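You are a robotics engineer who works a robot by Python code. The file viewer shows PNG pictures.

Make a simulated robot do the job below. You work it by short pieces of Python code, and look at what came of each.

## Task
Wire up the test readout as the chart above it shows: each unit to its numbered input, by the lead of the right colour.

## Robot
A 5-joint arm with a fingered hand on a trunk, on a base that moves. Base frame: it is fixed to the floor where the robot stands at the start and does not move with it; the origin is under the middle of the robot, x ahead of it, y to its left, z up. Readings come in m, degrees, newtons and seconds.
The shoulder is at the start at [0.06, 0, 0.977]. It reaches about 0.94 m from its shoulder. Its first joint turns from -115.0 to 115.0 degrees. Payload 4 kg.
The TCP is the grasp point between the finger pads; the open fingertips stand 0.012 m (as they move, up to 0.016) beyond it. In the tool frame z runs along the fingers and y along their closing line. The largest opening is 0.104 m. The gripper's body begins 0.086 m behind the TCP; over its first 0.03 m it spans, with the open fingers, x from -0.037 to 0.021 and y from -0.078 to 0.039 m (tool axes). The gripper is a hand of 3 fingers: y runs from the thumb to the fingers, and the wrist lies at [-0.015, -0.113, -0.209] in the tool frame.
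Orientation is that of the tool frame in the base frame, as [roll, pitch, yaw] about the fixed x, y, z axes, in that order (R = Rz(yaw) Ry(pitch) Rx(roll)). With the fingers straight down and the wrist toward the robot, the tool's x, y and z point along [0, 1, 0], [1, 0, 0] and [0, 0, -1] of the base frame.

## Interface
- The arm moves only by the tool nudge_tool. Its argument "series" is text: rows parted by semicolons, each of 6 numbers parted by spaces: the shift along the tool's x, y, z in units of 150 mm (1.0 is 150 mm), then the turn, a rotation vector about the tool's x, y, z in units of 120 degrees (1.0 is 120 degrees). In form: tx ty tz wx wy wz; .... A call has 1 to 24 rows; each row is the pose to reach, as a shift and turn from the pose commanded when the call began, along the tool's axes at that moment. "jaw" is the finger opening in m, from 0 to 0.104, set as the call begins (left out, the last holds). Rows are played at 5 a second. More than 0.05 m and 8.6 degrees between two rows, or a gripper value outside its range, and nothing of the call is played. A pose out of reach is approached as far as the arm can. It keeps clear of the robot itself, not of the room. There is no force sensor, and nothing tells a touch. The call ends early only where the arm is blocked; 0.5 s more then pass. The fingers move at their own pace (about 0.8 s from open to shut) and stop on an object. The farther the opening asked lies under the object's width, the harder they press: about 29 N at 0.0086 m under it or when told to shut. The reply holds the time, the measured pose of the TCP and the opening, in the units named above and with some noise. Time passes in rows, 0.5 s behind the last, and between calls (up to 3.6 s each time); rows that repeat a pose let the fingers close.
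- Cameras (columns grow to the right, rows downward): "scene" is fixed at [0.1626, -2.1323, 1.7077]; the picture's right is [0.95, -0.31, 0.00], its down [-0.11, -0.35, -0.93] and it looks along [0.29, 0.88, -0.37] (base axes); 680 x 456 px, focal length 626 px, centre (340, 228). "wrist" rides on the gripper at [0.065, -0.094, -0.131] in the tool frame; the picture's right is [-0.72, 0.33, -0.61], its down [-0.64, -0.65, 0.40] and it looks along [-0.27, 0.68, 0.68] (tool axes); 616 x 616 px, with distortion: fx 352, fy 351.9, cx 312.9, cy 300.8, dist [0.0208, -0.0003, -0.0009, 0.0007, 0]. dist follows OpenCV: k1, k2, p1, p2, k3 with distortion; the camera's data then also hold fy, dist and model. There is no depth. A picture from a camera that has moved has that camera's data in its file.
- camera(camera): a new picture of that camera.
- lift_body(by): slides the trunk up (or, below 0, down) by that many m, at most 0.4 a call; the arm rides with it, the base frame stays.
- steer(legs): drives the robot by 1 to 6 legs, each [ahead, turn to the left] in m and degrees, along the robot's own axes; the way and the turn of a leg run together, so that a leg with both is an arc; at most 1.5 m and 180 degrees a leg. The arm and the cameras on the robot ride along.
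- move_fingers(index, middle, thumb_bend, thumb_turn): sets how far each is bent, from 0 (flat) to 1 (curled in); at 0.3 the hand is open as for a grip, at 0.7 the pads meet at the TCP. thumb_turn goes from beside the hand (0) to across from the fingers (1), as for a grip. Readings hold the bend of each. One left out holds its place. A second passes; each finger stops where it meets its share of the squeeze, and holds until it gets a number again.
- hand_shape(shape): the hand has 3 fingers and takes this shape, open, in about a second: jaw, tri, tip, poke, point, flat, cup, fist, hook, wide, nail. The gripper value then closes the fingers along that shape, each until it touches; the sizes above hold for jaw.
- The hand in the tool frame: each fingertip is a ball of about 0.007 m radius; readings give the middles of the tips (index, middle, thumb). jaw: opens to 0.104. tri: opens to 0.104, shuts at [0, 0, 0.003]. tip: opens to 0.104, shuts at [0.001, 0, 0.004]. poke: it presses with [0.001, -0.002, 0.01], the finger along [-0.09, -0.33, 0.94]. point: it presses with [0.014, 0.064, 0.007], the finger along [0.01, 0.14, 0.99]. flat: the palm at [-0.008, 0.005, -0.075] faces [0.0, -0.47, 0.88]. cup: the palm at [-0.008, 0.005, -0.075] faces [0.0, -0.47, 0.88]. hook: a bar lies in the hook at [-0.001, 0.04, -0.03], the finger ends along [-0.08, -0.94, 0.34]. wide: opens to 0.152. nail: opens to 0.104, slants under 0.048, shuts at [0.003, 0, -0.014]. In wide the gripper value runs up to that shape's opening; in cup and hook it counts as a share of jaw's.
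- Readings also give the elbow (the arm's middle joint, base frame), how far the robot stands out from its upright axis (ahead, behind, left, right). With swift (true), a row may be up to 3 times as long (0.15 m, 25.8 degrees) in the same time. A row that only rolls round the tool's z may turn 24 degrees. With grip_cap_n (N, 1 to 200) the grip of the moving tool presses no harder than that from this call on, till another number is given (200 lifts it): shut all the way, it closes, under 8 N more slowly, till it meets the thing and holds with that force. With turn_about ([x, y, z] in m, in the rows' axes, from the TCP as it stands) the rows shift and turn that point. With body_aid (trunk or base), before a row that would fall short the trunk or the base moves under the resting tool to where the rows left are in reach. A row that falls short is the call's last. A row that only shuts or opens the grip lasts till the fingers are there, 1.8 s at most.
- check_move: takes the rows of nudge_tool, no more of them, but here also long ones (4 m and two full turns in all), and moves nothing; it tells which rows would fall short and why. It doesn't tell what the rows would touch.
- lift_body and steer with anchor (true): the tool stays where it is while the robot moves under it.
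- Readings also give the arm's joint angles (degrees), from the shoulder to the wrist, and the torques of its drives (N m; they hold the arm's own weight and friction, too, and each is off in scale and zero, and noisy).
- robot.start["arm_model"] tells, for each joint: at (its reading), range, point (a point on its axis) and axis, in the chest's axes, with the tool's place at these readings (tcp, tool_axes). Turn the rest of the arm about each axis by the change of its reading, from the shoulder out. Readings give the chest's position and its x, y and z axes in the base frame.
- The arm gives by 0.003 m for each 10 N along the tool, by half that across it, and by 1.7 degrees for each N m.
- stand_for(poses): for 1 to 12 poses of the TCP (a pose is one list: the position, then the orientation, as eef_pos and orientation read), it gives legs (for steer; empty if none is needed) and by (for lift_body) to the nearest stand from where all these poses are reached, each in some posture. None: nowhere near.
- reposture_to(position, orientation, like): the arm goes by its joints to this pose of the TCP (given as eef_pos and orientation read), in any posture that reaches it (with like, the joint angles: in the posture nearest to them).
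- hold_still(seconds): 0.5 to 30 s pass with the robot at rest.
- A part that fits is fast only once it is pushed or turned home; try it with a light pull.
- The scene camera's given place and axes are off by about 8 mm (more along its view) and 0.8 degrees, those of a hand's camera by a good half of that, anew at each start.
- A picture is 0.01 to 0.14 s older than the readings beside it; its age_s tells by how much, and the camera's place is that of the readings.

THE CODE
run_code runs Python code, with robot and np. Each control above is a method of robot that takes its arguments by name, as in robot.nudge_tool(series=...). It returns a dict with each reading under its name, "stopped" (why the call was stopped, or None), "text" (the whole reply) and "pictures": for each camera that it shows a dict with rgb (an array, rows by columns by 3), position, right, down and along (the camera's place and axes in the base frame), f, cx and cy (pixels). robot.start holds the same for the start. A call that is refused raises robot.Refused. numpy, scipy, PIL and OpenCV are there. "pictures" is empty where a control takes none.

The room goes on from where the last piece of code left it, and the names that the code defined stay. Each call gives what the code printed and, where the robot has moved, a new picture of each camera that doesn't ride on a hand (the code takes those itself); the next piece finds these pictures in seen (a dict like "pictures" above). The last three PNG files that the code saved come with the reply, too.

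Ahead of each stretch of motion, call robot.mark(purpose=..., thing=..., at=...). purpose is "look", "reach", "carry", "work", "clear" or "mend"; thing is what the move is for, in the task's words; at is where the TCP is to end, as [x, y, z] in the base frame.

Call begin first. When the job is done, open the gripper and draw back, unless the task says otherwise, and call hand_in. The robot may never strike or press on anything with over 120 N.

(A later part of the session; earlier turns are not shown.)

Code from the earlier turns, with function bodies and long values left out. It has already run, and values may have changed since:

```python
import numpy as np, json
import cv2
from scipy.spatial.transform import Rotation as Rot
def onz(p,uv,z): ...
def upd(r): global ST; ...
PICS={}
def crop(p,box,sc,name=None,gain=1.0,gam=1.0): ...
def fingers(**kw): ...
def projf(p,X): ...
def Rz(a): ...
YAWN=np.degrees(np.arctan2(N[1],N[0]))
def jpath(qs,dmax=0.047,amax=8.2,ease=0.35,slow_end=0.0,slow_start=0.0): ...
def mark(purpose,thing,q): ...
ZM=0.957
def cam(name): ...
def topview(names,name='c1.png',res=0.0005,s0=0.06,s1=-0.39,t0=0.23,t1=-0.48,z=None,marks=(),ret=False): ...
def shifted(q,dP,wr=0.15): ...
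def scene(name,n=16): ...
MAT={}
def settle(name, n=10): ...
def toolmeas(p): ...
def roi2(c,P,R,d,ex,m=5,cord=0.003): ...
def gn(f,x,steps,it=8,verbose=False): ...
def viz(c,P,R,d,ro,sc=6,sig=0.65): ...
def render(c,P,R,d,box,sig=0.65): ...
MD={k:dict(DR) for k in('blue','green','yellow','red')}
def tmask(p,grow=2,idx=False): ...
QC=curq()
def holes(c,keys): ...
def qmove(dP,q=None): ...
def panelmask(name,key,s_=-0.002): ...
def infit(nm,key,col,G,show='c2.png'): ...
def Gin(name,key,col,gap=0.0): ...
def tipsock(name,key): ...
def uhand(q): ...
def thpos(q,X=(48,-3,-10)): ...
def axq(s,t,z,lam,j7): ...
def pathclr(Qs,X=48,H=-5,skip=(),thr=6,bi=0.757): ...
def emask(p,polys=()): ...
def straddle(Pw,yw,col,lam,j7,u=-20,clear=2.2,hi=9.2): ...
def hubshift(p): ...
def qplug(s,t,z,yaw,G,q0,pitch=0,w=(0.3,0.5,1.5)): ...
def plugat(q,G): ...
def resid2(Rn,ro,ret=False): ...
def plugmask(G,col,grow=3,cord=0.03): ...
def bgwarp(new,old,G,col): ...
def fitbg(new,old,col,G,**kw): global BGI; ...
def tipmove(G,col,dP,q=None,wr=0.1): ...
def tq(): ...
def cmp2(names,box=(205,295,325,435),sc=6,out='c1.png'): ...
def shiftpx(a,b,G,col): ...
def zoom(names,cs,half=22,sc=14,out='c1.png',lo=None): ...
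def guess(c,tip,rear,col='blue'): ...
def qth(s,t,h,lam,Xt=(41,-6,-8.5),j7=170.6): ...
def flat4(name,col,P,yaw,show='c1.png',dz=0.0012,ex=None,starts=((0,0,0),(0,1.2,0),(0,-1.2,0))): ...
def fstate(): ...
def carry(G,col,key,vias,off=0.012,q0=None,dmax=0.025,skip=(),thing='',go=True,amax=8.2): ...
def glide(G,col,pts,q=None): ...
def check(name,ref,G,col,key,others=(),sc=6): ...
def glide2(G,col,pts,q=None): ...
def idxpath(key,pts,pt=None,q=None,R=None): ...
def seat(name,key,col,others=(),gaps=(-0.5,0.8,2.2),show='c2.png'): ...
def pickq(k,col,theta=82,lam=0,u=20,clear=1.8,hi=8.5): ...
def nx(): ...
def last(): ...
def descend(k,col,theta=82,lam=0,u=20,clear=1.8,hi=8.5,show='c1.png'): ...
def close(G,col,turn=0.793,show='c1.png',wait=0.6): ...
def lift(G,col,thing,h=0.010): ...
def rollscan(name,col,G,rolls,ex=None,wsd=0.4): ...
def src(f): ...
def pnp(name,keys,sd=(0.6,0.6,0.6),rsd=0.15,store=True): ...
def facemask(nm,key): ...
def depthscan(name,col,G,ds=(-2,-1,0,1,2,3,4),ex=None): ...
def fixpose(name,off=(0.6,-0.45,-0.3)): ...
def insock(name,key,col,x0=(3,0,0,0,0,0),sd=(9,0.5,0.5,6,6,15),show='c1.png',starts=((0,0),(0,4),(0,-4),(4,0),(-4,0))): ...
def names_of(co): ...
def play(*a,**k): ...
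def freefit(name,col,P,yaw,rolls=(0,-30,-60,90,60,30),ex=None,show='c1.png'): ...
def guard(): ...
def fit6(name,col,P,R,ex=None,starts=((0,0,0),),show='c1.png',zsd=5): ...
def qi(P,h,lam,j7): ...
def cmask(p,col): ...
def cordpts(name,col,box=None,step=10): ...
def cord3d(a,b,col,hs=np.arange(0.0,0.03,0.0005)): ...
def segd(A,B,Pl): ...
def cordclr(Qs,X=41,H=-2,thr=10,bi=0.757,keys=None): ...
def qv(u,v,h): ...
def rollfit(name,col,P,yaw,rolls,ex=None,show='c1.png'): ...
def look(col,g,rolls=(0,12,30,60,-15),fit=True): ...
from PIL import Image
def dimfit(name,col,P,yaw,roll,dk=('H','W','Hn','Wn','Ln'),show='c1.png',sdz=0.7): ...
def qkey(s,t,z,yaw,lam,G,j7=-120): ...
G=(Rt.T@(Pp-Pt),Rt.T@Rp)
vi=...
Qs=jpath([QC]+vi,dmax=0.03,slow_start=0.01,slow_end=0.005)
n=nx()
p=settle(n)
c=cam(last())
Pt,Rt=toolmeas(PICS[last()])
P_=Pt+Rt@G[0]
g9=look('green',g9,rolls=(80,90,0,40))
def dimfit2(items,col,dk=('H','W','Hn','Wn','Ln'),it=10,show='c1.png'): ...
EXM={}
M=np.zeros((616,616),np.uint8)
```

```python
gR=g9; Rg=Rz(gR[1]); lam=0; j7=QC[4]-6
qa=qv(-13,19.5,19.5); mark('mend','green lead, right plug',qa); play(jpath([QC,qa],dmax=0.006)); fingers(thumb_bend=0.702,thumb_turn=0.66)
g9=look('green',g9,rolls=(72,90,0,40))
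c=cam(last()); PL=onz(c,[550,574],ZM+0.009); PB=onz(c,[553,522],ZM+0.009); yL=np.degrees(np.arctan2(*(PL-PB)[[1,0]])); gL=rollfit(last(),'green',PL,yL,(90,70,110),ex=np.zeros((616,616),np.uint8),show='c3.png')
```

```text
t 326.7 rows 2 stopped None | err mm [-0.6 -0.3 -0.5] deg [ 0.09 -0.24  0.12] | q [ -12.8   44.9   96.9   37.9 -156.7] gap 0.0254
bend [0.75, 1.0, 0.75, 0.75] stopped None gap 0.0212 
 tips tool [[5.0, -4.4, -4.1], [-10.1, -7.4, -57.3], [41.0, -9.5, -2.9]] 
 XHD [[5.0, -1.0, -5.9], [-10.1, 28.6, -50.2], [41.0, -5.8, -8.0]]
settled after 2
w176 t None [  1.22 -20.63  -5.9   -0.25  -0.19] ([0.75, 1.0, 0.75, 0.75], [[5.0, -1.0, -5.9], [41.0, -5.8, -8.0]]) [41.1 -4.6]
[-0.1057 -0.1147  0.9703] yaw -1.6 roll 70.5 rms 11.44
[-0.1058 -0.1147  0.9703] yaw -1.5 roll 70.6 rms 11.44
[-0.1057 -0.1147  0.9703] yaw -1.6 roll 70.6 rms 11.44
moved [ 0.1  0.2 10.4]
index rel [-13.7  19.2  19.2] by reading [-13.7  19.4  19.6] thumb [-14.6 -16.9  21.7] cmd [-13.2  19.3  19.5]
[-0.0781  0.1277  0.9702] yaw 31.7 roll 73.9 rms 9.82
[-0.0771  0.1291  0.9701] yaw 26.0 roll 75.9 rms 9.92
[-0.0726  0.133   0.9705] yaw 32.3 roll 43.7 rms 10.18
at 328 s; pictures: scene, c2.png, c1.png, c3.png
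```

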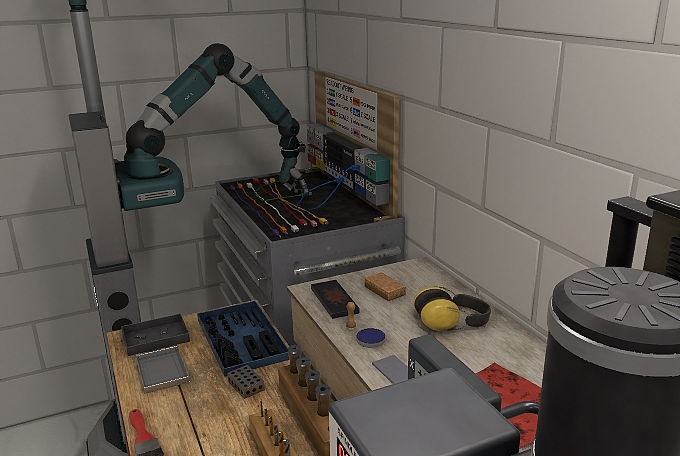

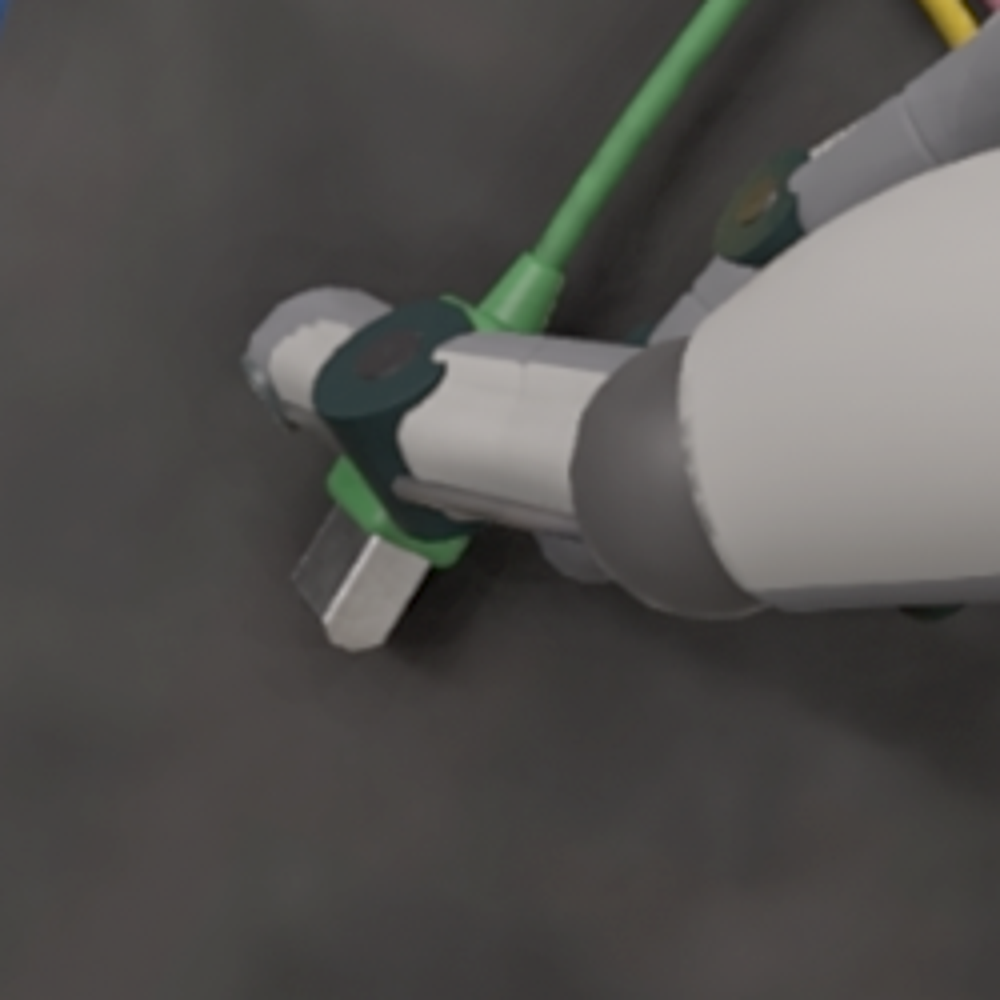

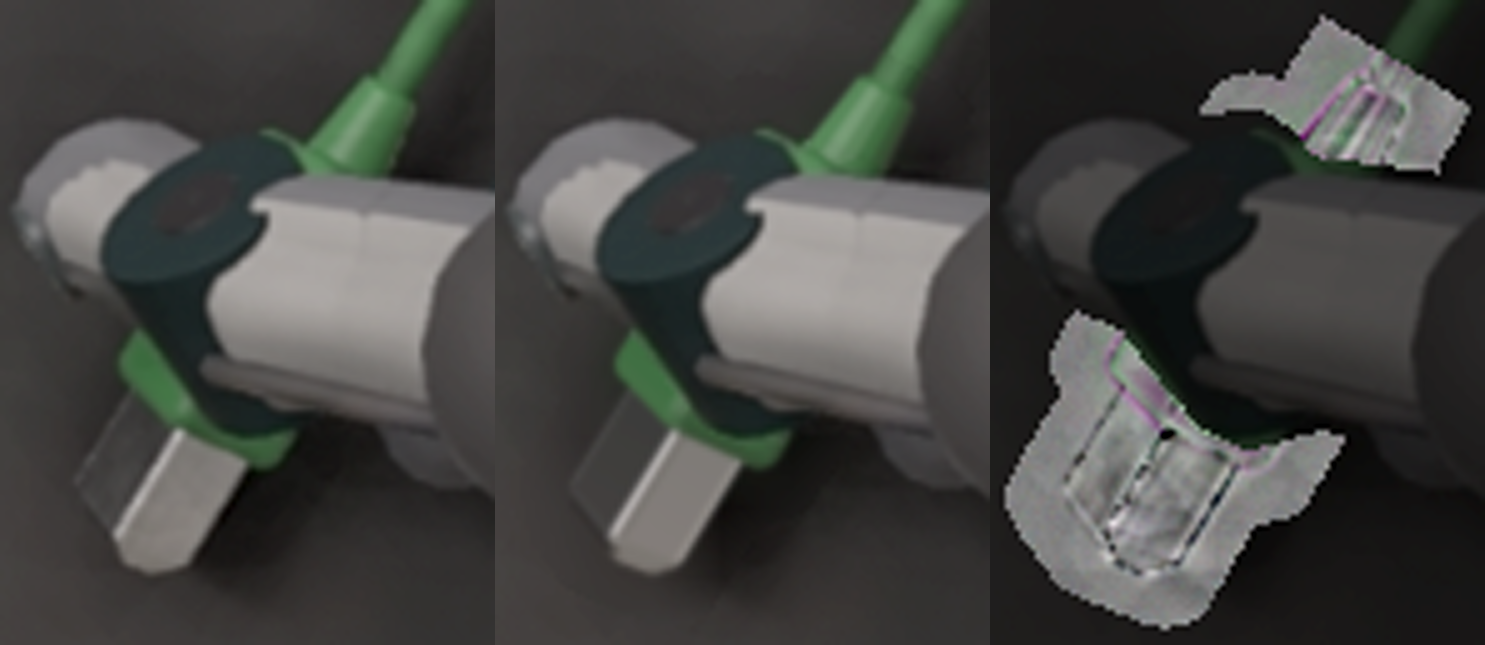

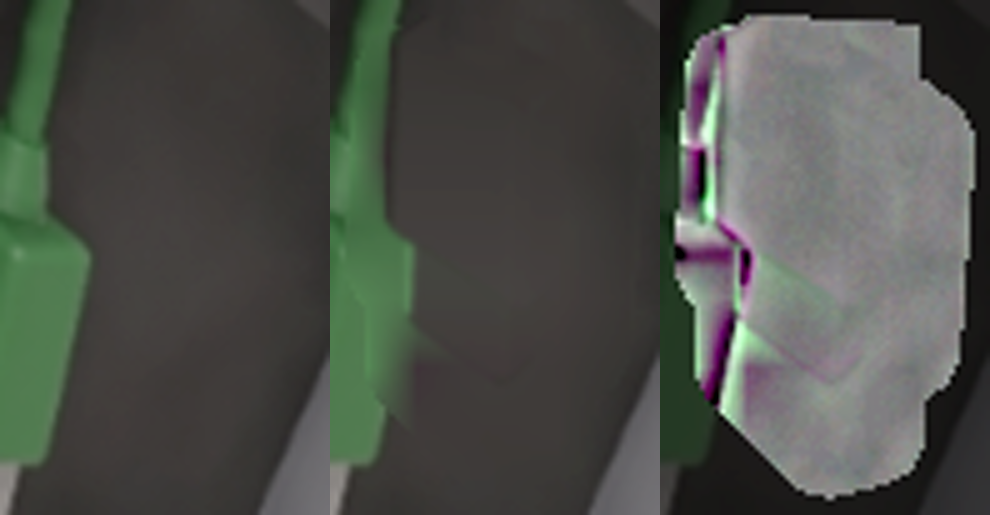

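```python
c=cam('w175'); PL=onz(c,[545,573],ZM+0.009); PB=onz(c,[552,527],ZM+0.009); yL=np.degrees(np.arctan2(*(PL-PB)[[1,0]])); gL=rollfit('w175','green',PL,yL,(90,70,110,130),ex=np.zeros((616,616),np.uint8),show='c3.png')
topview(['w174','w175','w176'],'c1.png',res=0.0005,s0=0.0,s1=-0.39,t0=0.22,t1=-0.3)
```

```text
[-0.0501  0.111   0.9694] yaw 17.0 roll 93.3 rms 9.16
[-0.05    0.1116  0.9692] yaw 17.2 roll 90.0 rms 9.16
[-0.0501  0.1111  0.9694] yaw 16.9 roll 92.7 rms 9.17
at 328 s; pictures: c3.png, c1.png
```

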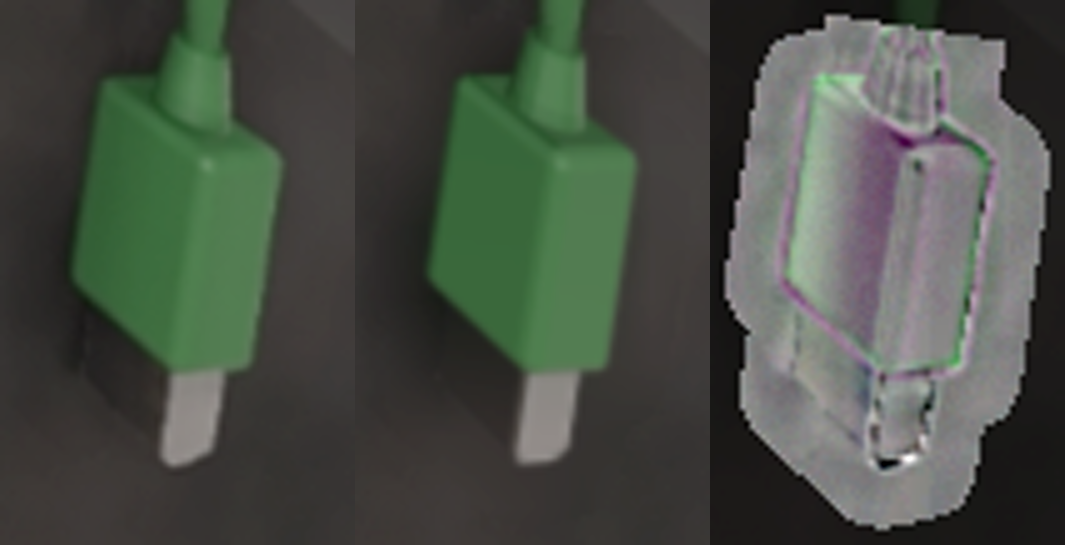

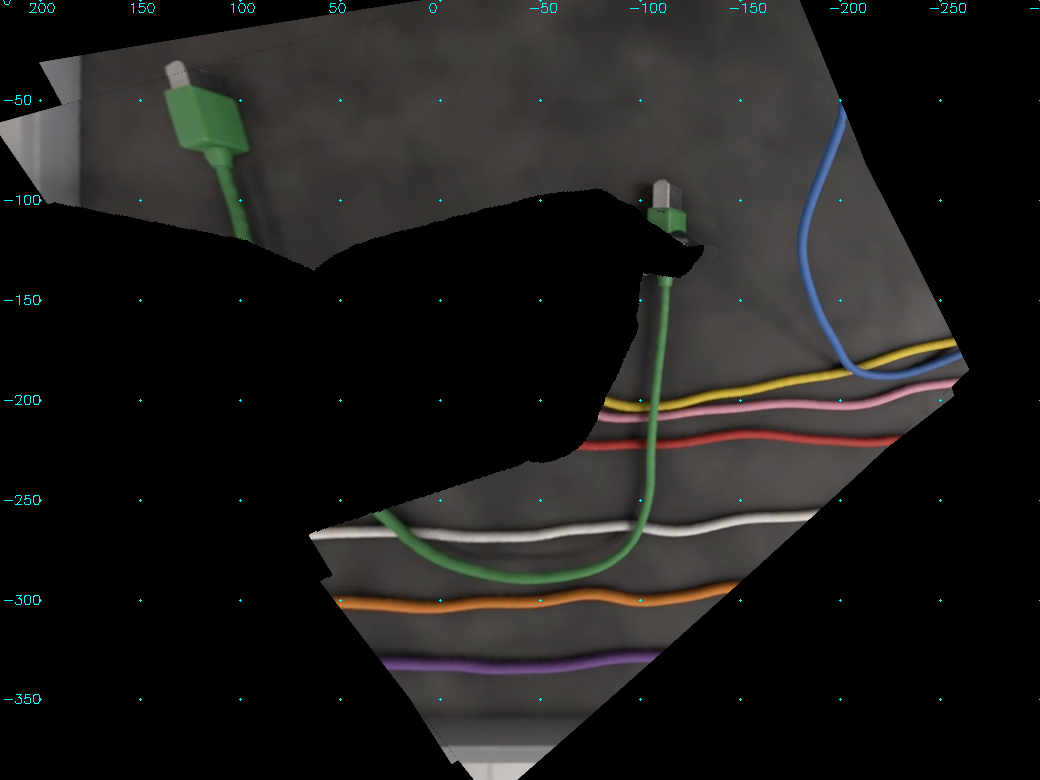

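```python
gR=g9; Rg=Rz(gR[1]); j7=QC[4]
Qs=[qv(-13.2,19.3+a,19.5+b) for a,b in ((4,0),(8,0.2),(12,0.6),(16,0.8),(20,0.5),(23.5,0),(26,-0.4))]
mark('mend','green lead, right plug',Qs[-1]); play(Qs); upd(robot.hold_still(seconds=0.8))
g9=look('green',(gR[0]+Rg@[0,0.010,0],gR[1],0),rolls=(0,15,35)); crop(PICS[last()],(0,0,616,616),1.6,'c3.png',gam=0.7);
```

```text
t 329.5 rows 7 stopped None | err mm [-1.5 -1.4 -0.4] deg [ 0.03 -0.14  0.28] | q [ -15.4   45.5   95.7   38.6 -156.9] gap 0.0213
settled after 2
w177 t None [  1.16 -20.8   -5.67  -0.28  -0.19] ([0.75, 1.0, 0.75, 0.75], [[5.0, -1.0, -5.9], [41.0, -5.8, -8.0]]) [41.6 -4.9]
[-0.1068 -0.1036  0.9677] yaw 0.6 roll 2.0 rms 10.20
[-0.1069 -0.1034  0.9685] yaw 0.9 roll 9.5 rms 10.61
[-0.1068 -0.1036  0.9685] yaw 0.8 roll 9.8 rms 10.80
moved [-1.4  1.1  7.8]
index rel [-12.4  34.4  18.2] by reading [-12.4  34.6  18.6] thumb [-12.8  -1.7  20.7] cmd [-10.5  34.6  19.1]
at 330 s; pictures: scene, c2.png, c1.png, c3.png
```

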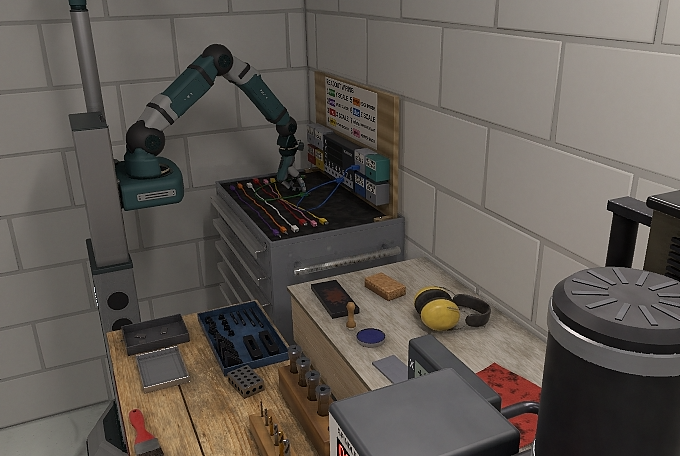

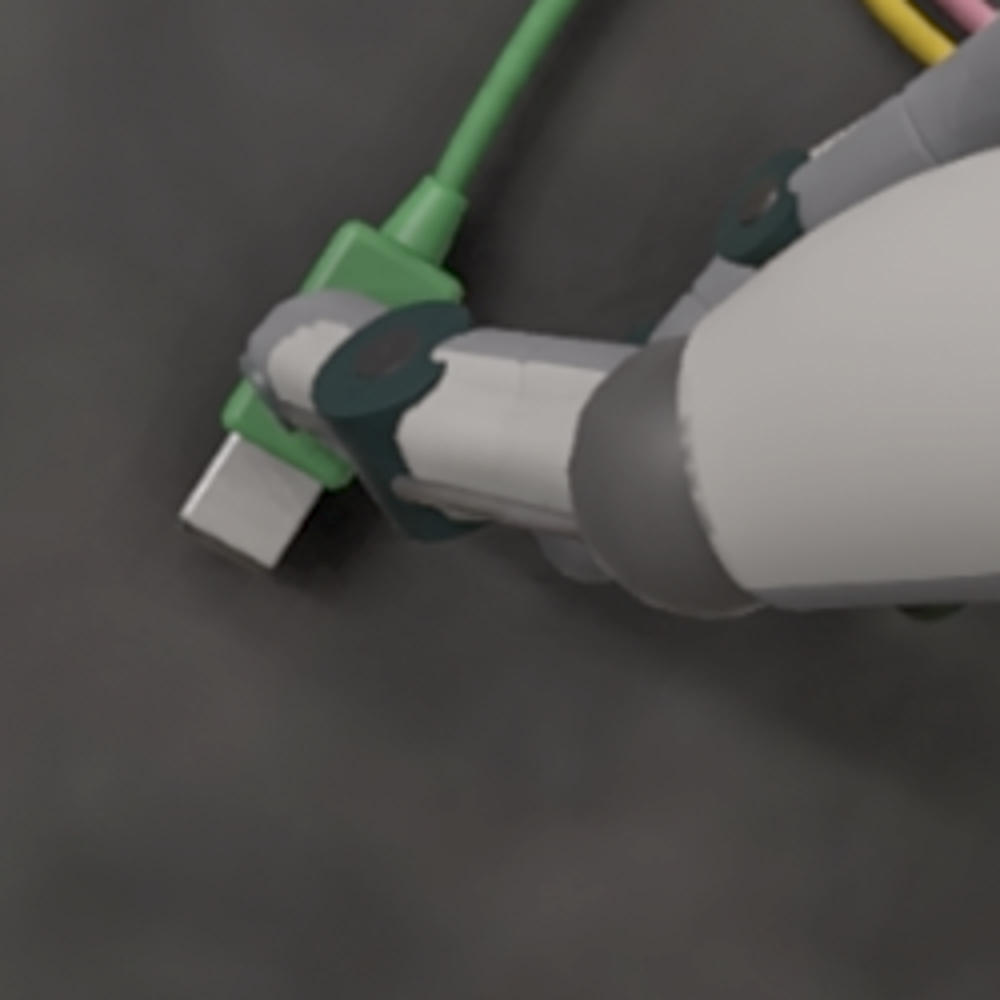

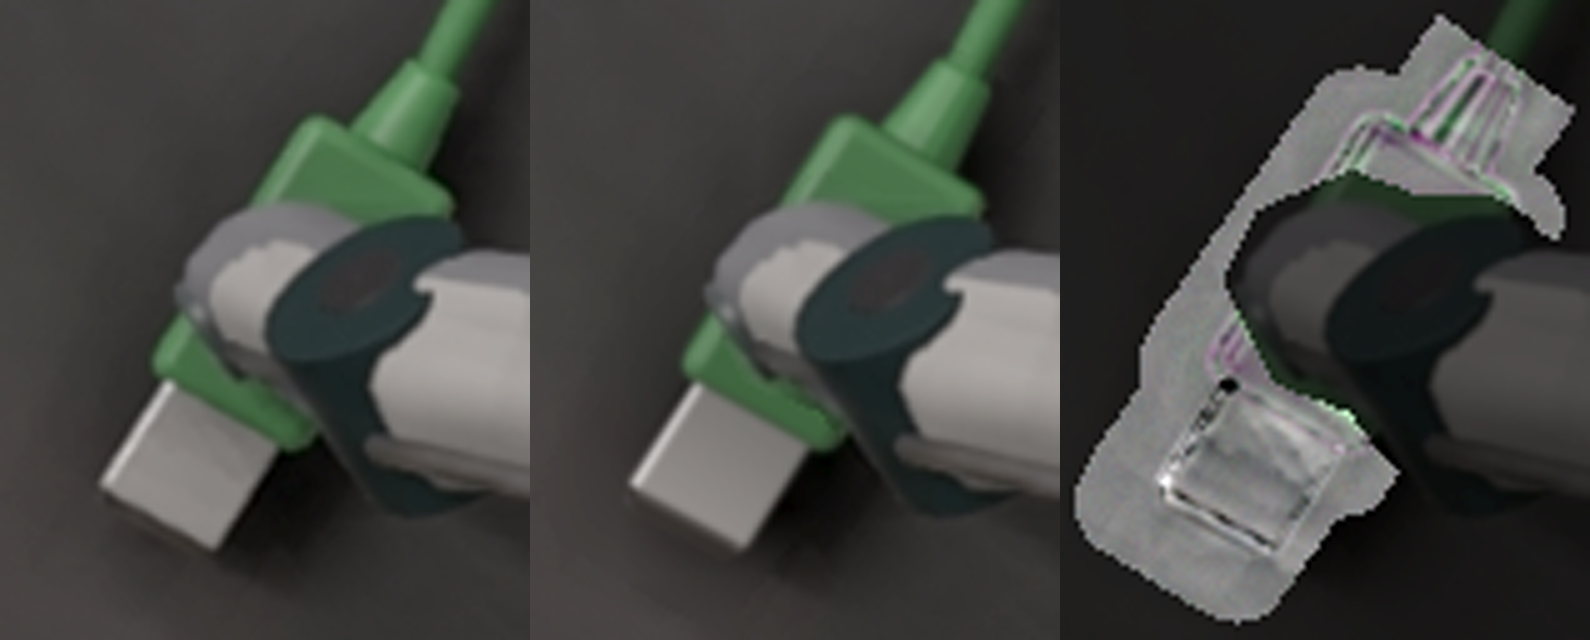

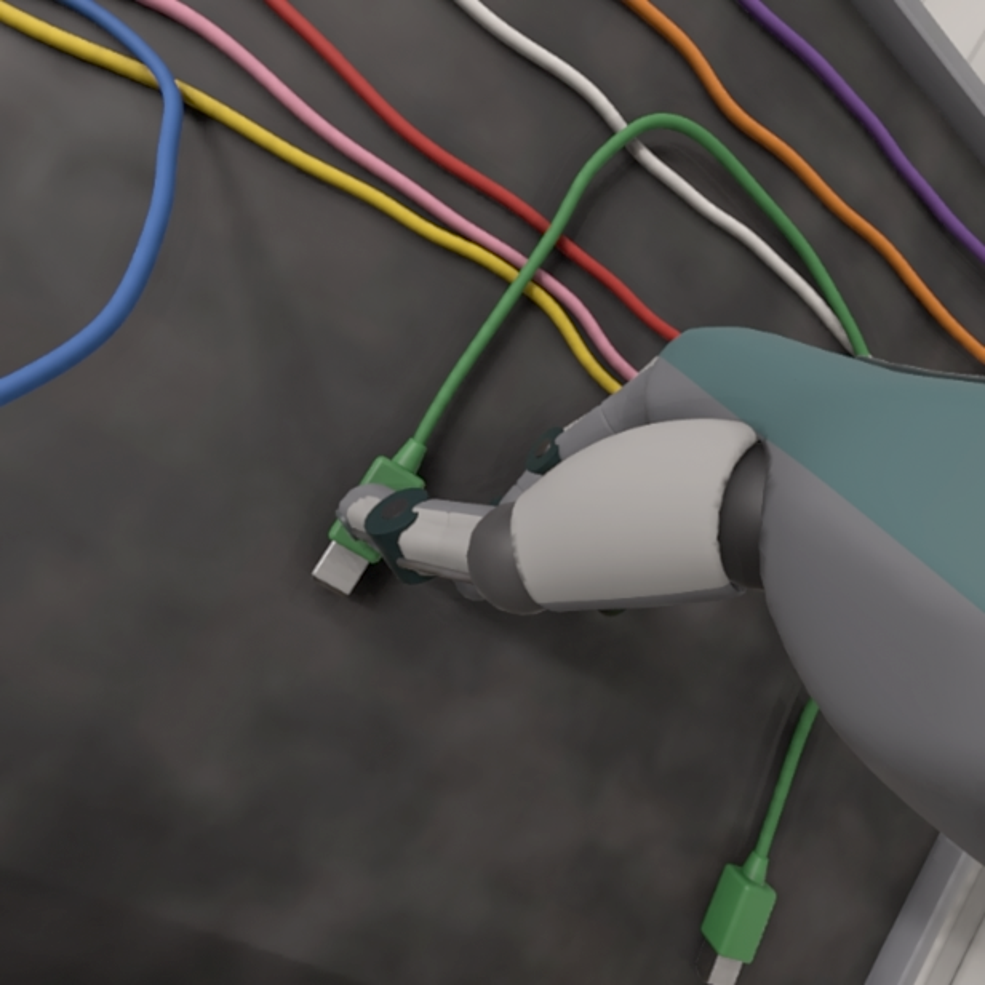

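```python
gR=g9; Rg=Rz(gR[1]); MAT['greenR']=(gR[0],gR[1]); qg=pickq('greenR','green',theta=83,u=19); j7b=qg[4]; print(qg.round(1))
Qs=[qv(-10.5,34.4,21.5),qv(-12,30,22.5)]; j7=(j7+j7b)/2; Qs+=[qv(-16,22,22)]; j7=j7b; Qs+=[qv(-19,16.8,19)]
mark('reach','green lead, right plug',qg); play(Qs)
g9=look('green',g9,rolls=(0,15,35,70))
```

```text
[ -13.6   45.6   98.3   36.2 -159.9]
t 331.4 rows 4 stopped None | err mm [-0.6 -0.6  1. ] deg [ 0.03 -0.19  0.27] | q [ -13.6   43.9   98.9   37.  -160.3] gap 0.0213
settled after 8
w178 t None [  1.12 -20.56  -5.76  -0.17  -0.23] ([0.75, 1.0, 0.75, 0.75], [[5.0, -1.0, -5.9], [41.0, -5.8, -8.0]]) [41.4 -4.6]
[-0.1061 -0.1058  0.9694] yaw 2.1 roll 21.2 rms 10.96
[-0.1061 -0.1058  0.9694] yaw 2.1 roll 21.4 rms 10.96
[-0.1061 -0.1058  0.9695] yaw 2.2 roll 21.7 rms 10.96
moved [ 0.8 -2.2  9.5]
index rel [-19.7  19.1  19.7] by reading [-19.7  19.3  20.1] thumb [-20.1 -17.   22.2] cmd [-19.2  19.6  19. ]
at 331 s; pictures: scene, c2.png, c1.png
```

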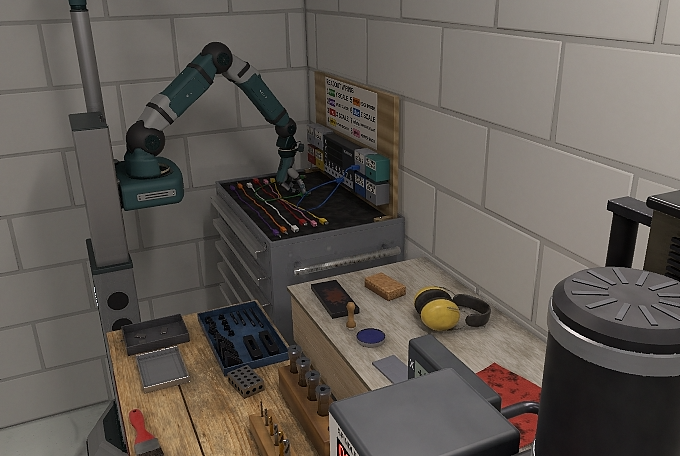

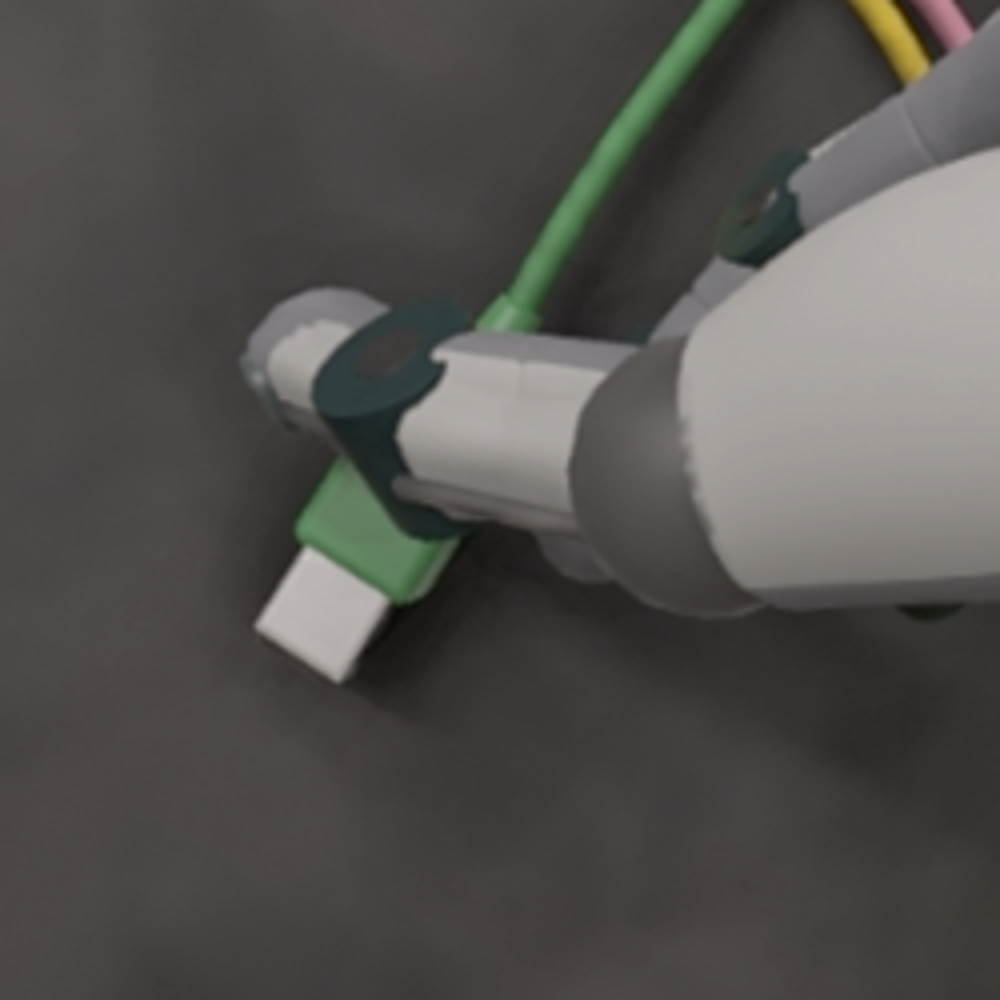

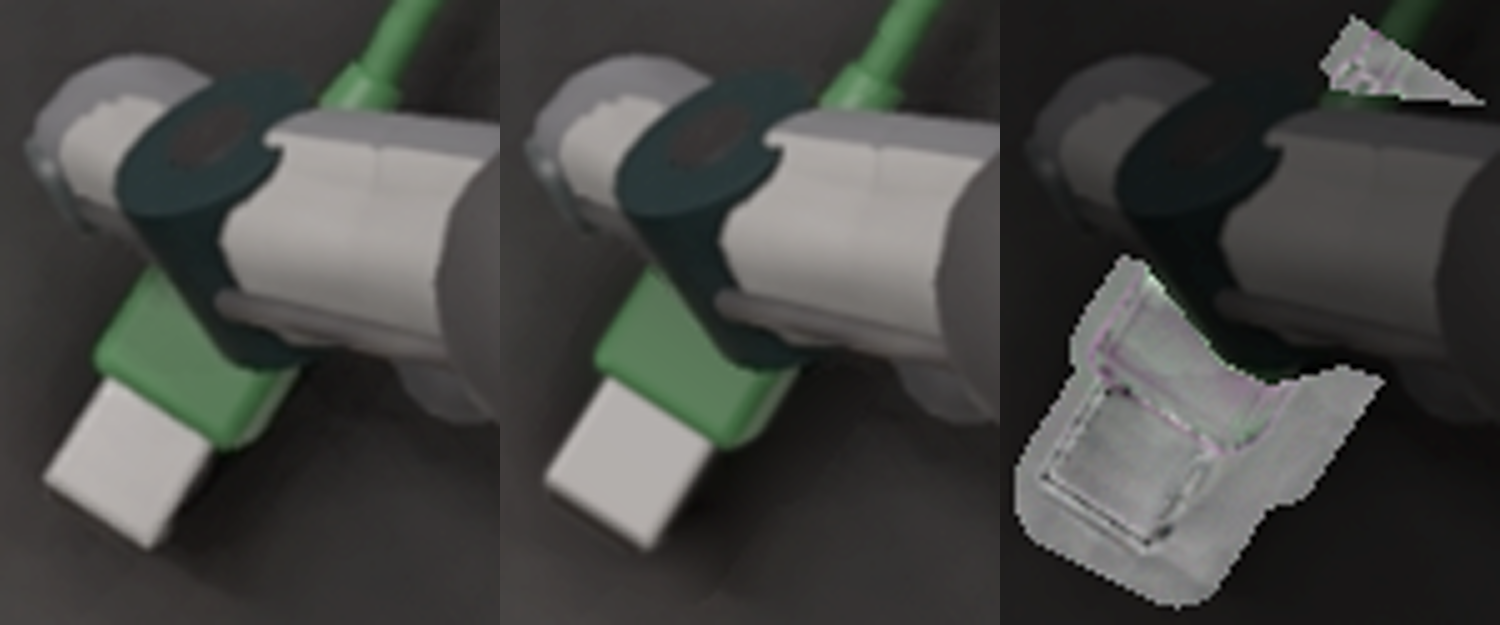

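```python
th_=lambda v,h,u=-12.5: qv(u,v+36.2,h-2.4)
Qs=[th_(-13,25,-17),th_(-5,26,-14),th_(1,25),th_(3,22.5),th_(4,20.4),th_(6.5,20.5),th_(9,20.9),th_(11.5,21.2),th_(13.5,21.3)]
mark('mend','green lead, right plug',Qs[-1]); play(Qs); upd(robot.hold_still(seconds=1.5))
g8=look('green',(gR[0]+Rg@[0,0.004,0],gR[1],0),rolls=(-30,-15,0,-45)); crop(PICS[last()],(0,0,616,616),1.6,'c3.png',gam=0.7);
```

```text
t 333.5 rows 9 stopped None | err mm [-0.5 -0.5  0.8] deg [ 0.02 -0.09  0.03] | q [ -16.8   45.5   95.7   38.7 -160.1] gap 0.0212
w179 t None [  0.92 -20.87  -5.84  -0.26  -0.18] ([0.75, 1.0, 0.72, 0.76], [[5.0, -1.0, -5.9], [41.1, -4.8, -8.5]]) [41.5 -5.4]
[-0.1059 -0.1045  0.9702] yaw 3.4 roll -74.1 rms 9.14
[-0.1061 -0.1024  0.9702] yaw 5.5 roll -74.4 rms 10.03
[-0.1061 -0.1025  0.9701] yaw 5.5 roll -74.8 rms 10.03
moved [ 0.9 -4.9 10.3]
index rel [-11.3  50.9  19.4] by reading [-11.2  51.1  19.8] thumb [-11.7  14.8  22.4] cmd [-10.9  51.2  18.9]
at 335 s; pictures: scene, c2.png, c1.png, c3.png
```

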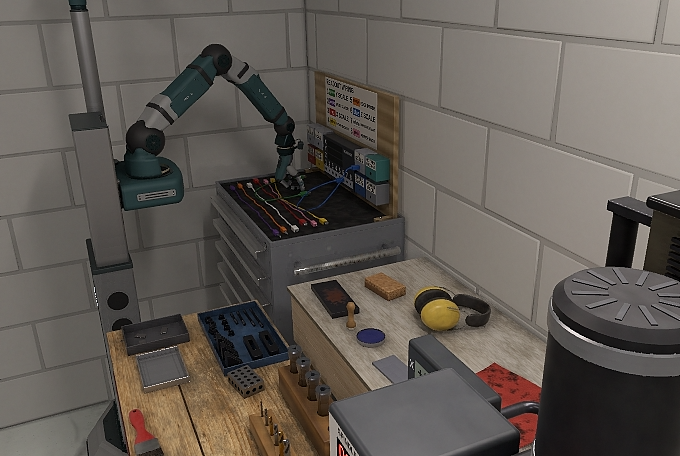

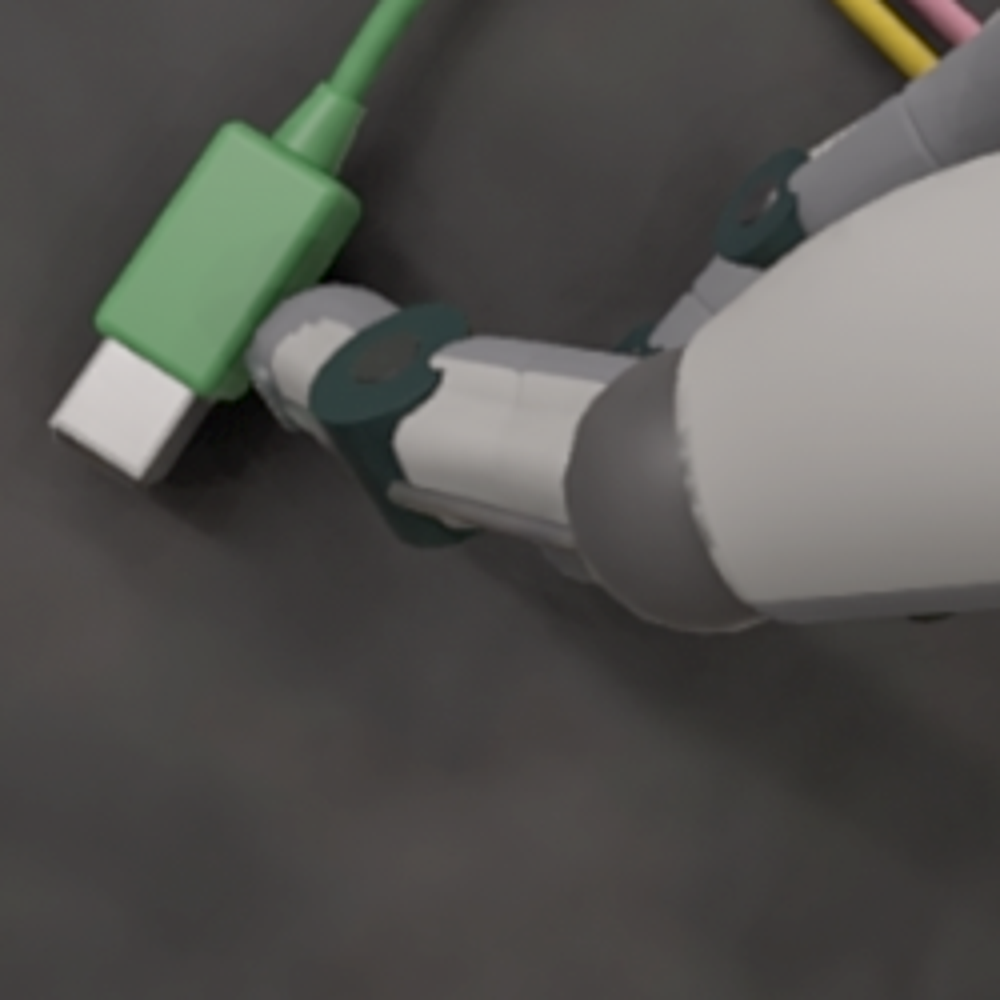

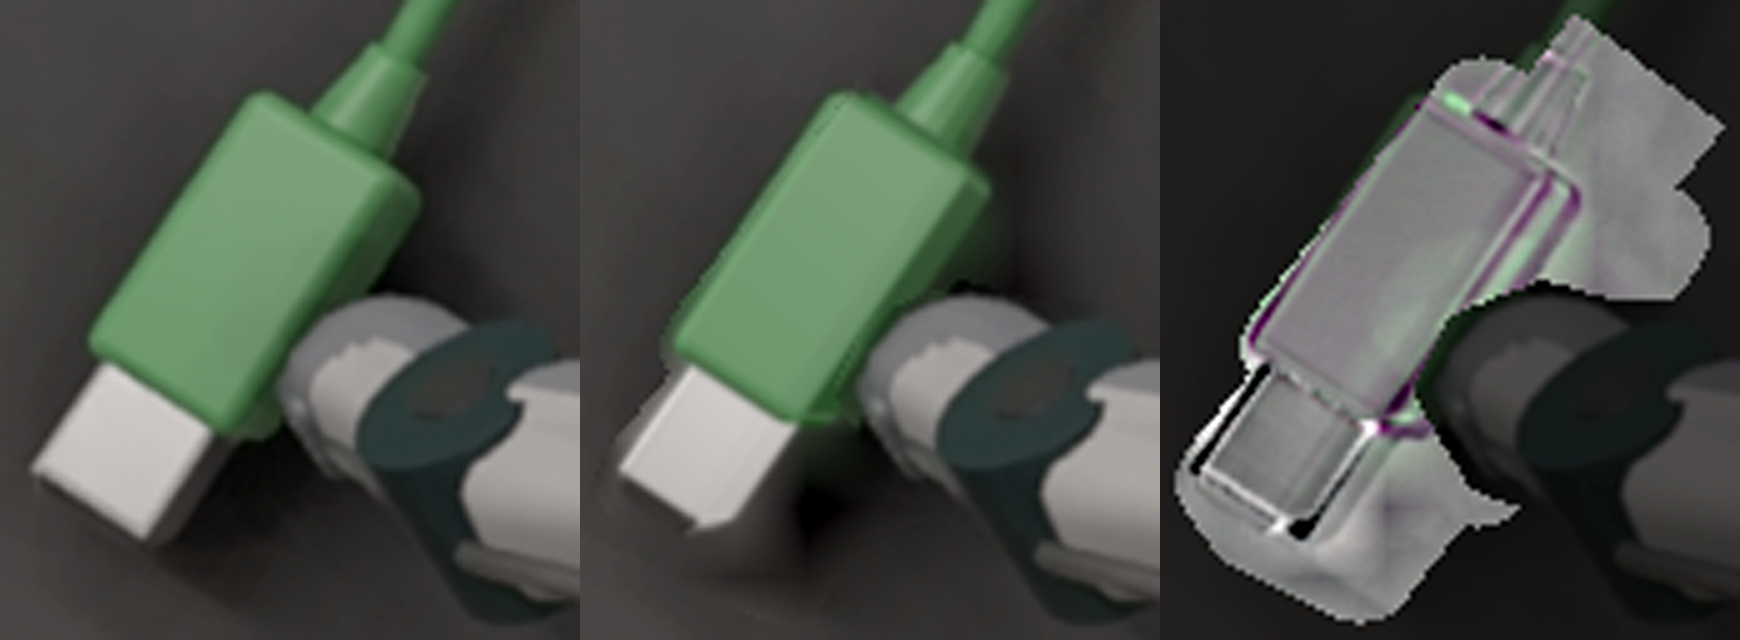

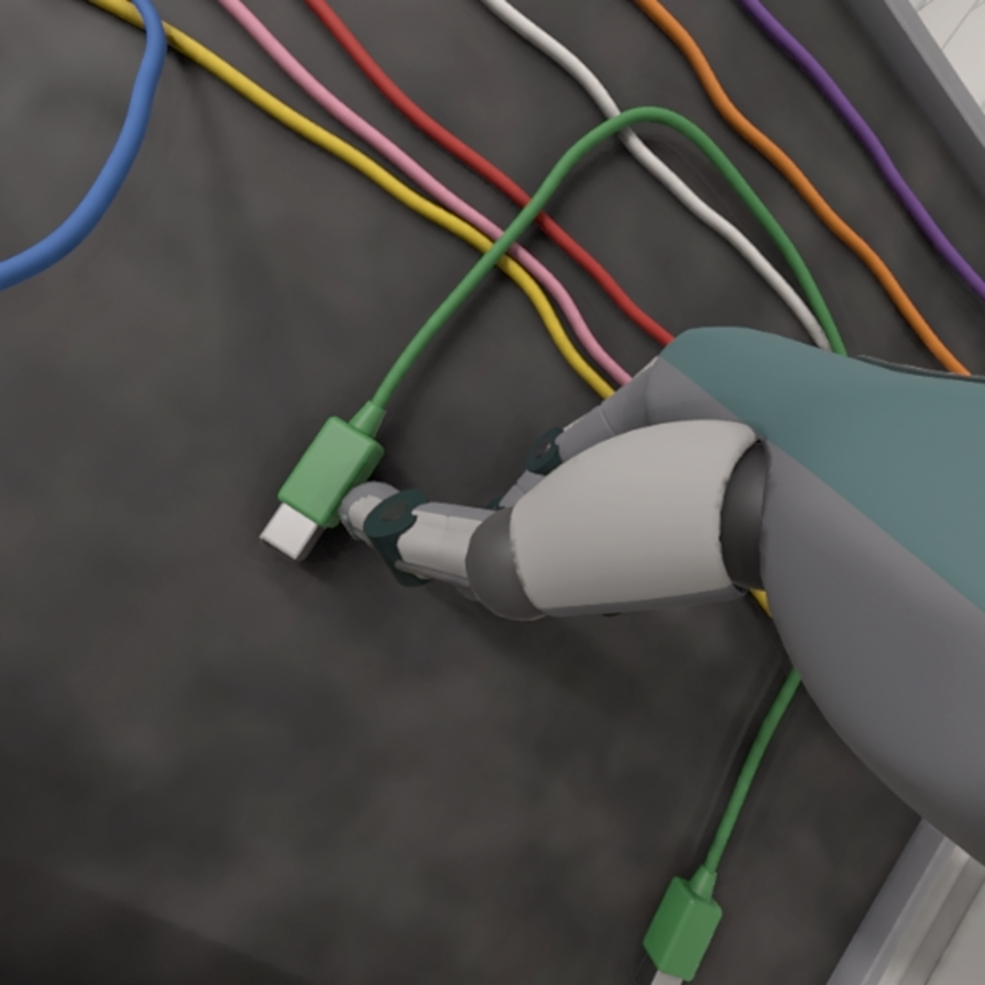

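```python
g9=rollfit(last(),'green',g9[0],g9[1],(20,10),show=None); gRR=g9
gR=gL; Rg=Rz(gL[1]); j7=-165; lam=0
qa=qv(-13,17.5,20.5); vi=[shifted(QC,[0,0.02,0.018]),qv(-15,12,38),qv(-13,17.5,29),qa]
Qs=jpath([QC]+vi,dmax=0.035,slow_end=0.006); print(len(Qs),qa.round(1),pathclr(Qs,41,-5,thr=12))
mark('mend','green lead, left plug',qa); play(Qs); gL=look('green',gL,rolls=(90,110,70))
```

```text
[-0.1057 -0.1039  0.9693] yaw 4.4 roll 19.7 rms 7.67
[-0.1057 -0.1041  0.9694] yaw 4.4 roll 21.1 rms 7.69
9 [ -30.1   61.8   62.4   55.8 -165. ] []
t 337.2 rows 9 stopped None | err mm [-1.7 -0.  -0.1] deg [-0.16  0.2   0.27] | q [ -30.2   61.6   62.7   55.9 -165.2] gap 0.0212
settled after 2
w180 t None [  1.19 -25.2   -6.95  -0.35  -0.24] ([0.75, 1.0, 0.72, 0.76], [[5.0, -1.0, -5.9], [41.1, -4.8, -8.5]]) [41.4 -5.3]
[-0.0477  0.1042  0.9705] yaw 11.8 roll 65.7 rms 13.28
[-0.0479  0.1096  0.9697] yaw 19.2 roll 81.8 rms 14.77
[-0.0483  0.11    0.9702] yaw 19.1 roll 73.7 rms 14.83
moved [ 0.3 -7.2 10.6]
index rel [-17.   24.4  19.9] by reading [-16.9  24.6  20.4] thumb [-10.9 -11.2  22.9] cmd [-15.5  23.4  20.5]
at 337 s; pictures: scene, c2.png, c1.png
```

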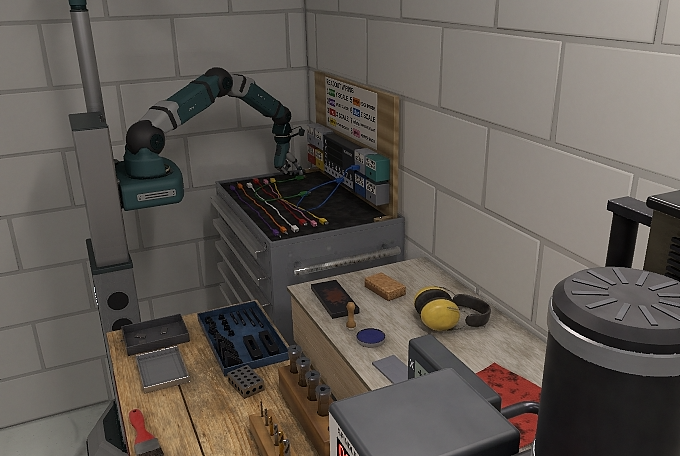

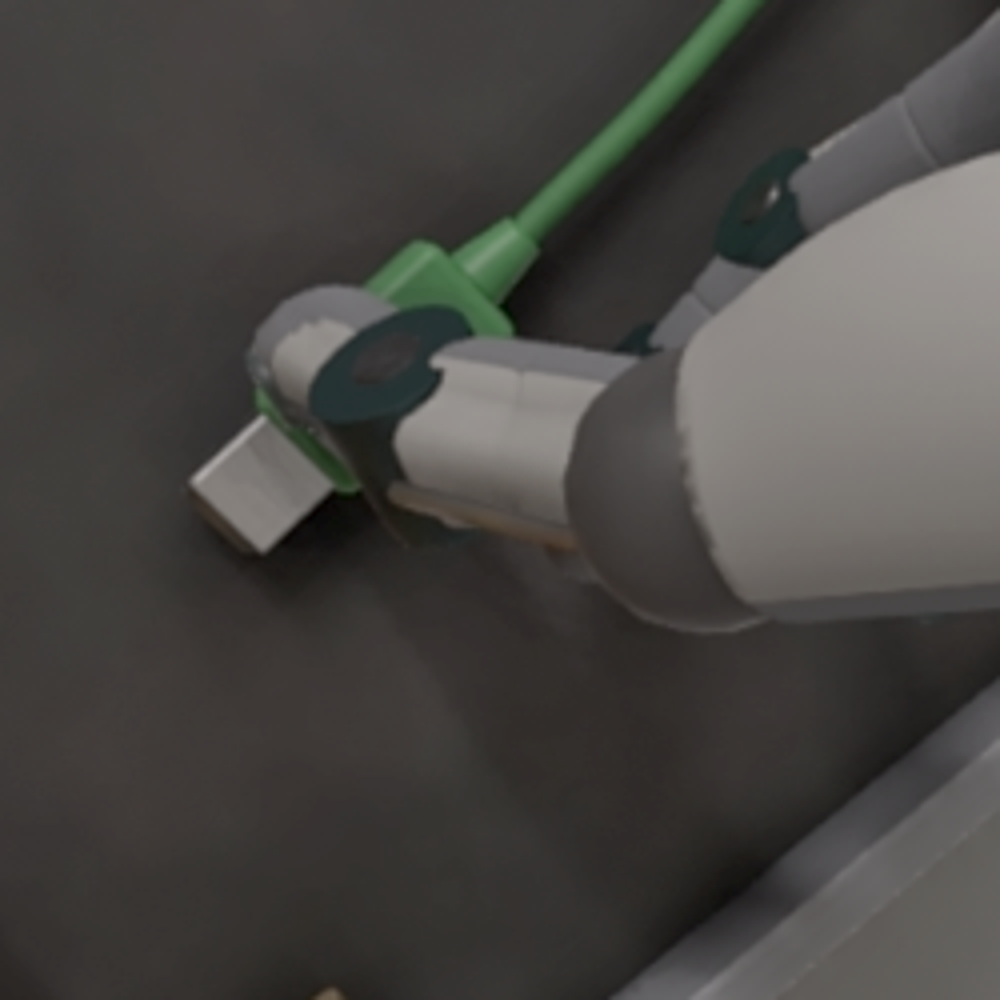

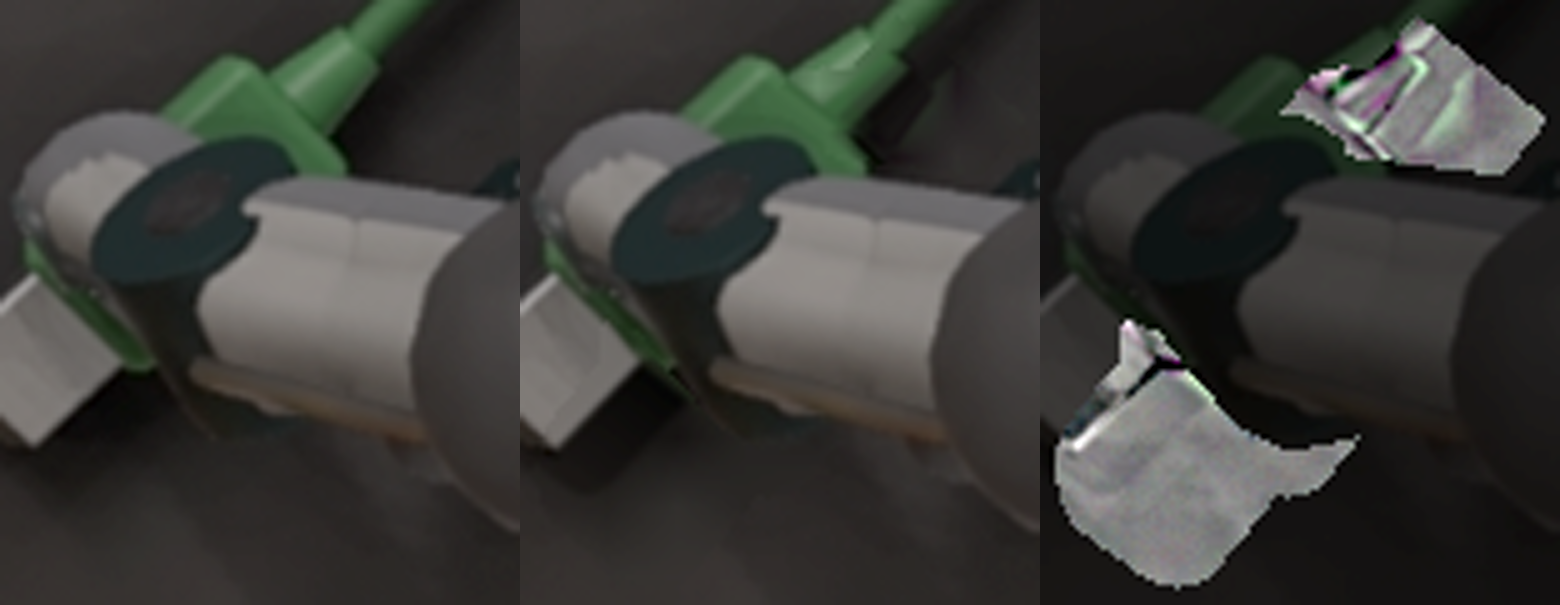

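```python
gL=rollfit(last(),'green',gR[0]+Rg@[0,-0.014,0],gR[1]-6,(0,-12,12),show='c1.png'); MAT['greenL']=(gL[0],gL[1])
crop(PICS[last()],(0,0,616,616),1.6,'c3.png',gam=0.7); print(projf(cam(last()),gRR[0]))
```

```text
[-0.0462  0.0989  0.9675] yaw 8.4 roll 0.4 rms 10.87
[-0.0462  0.0989  0.9675] yaw 8.5 roll 0.4 rms 10.88
[-0.0462  0.0987  0.969 ] yaw 8.9 roll 15.7 rms 11.52
[[  32.8957 -205.2363]]
at 337 s; pictures: c1.png, c3.png
```

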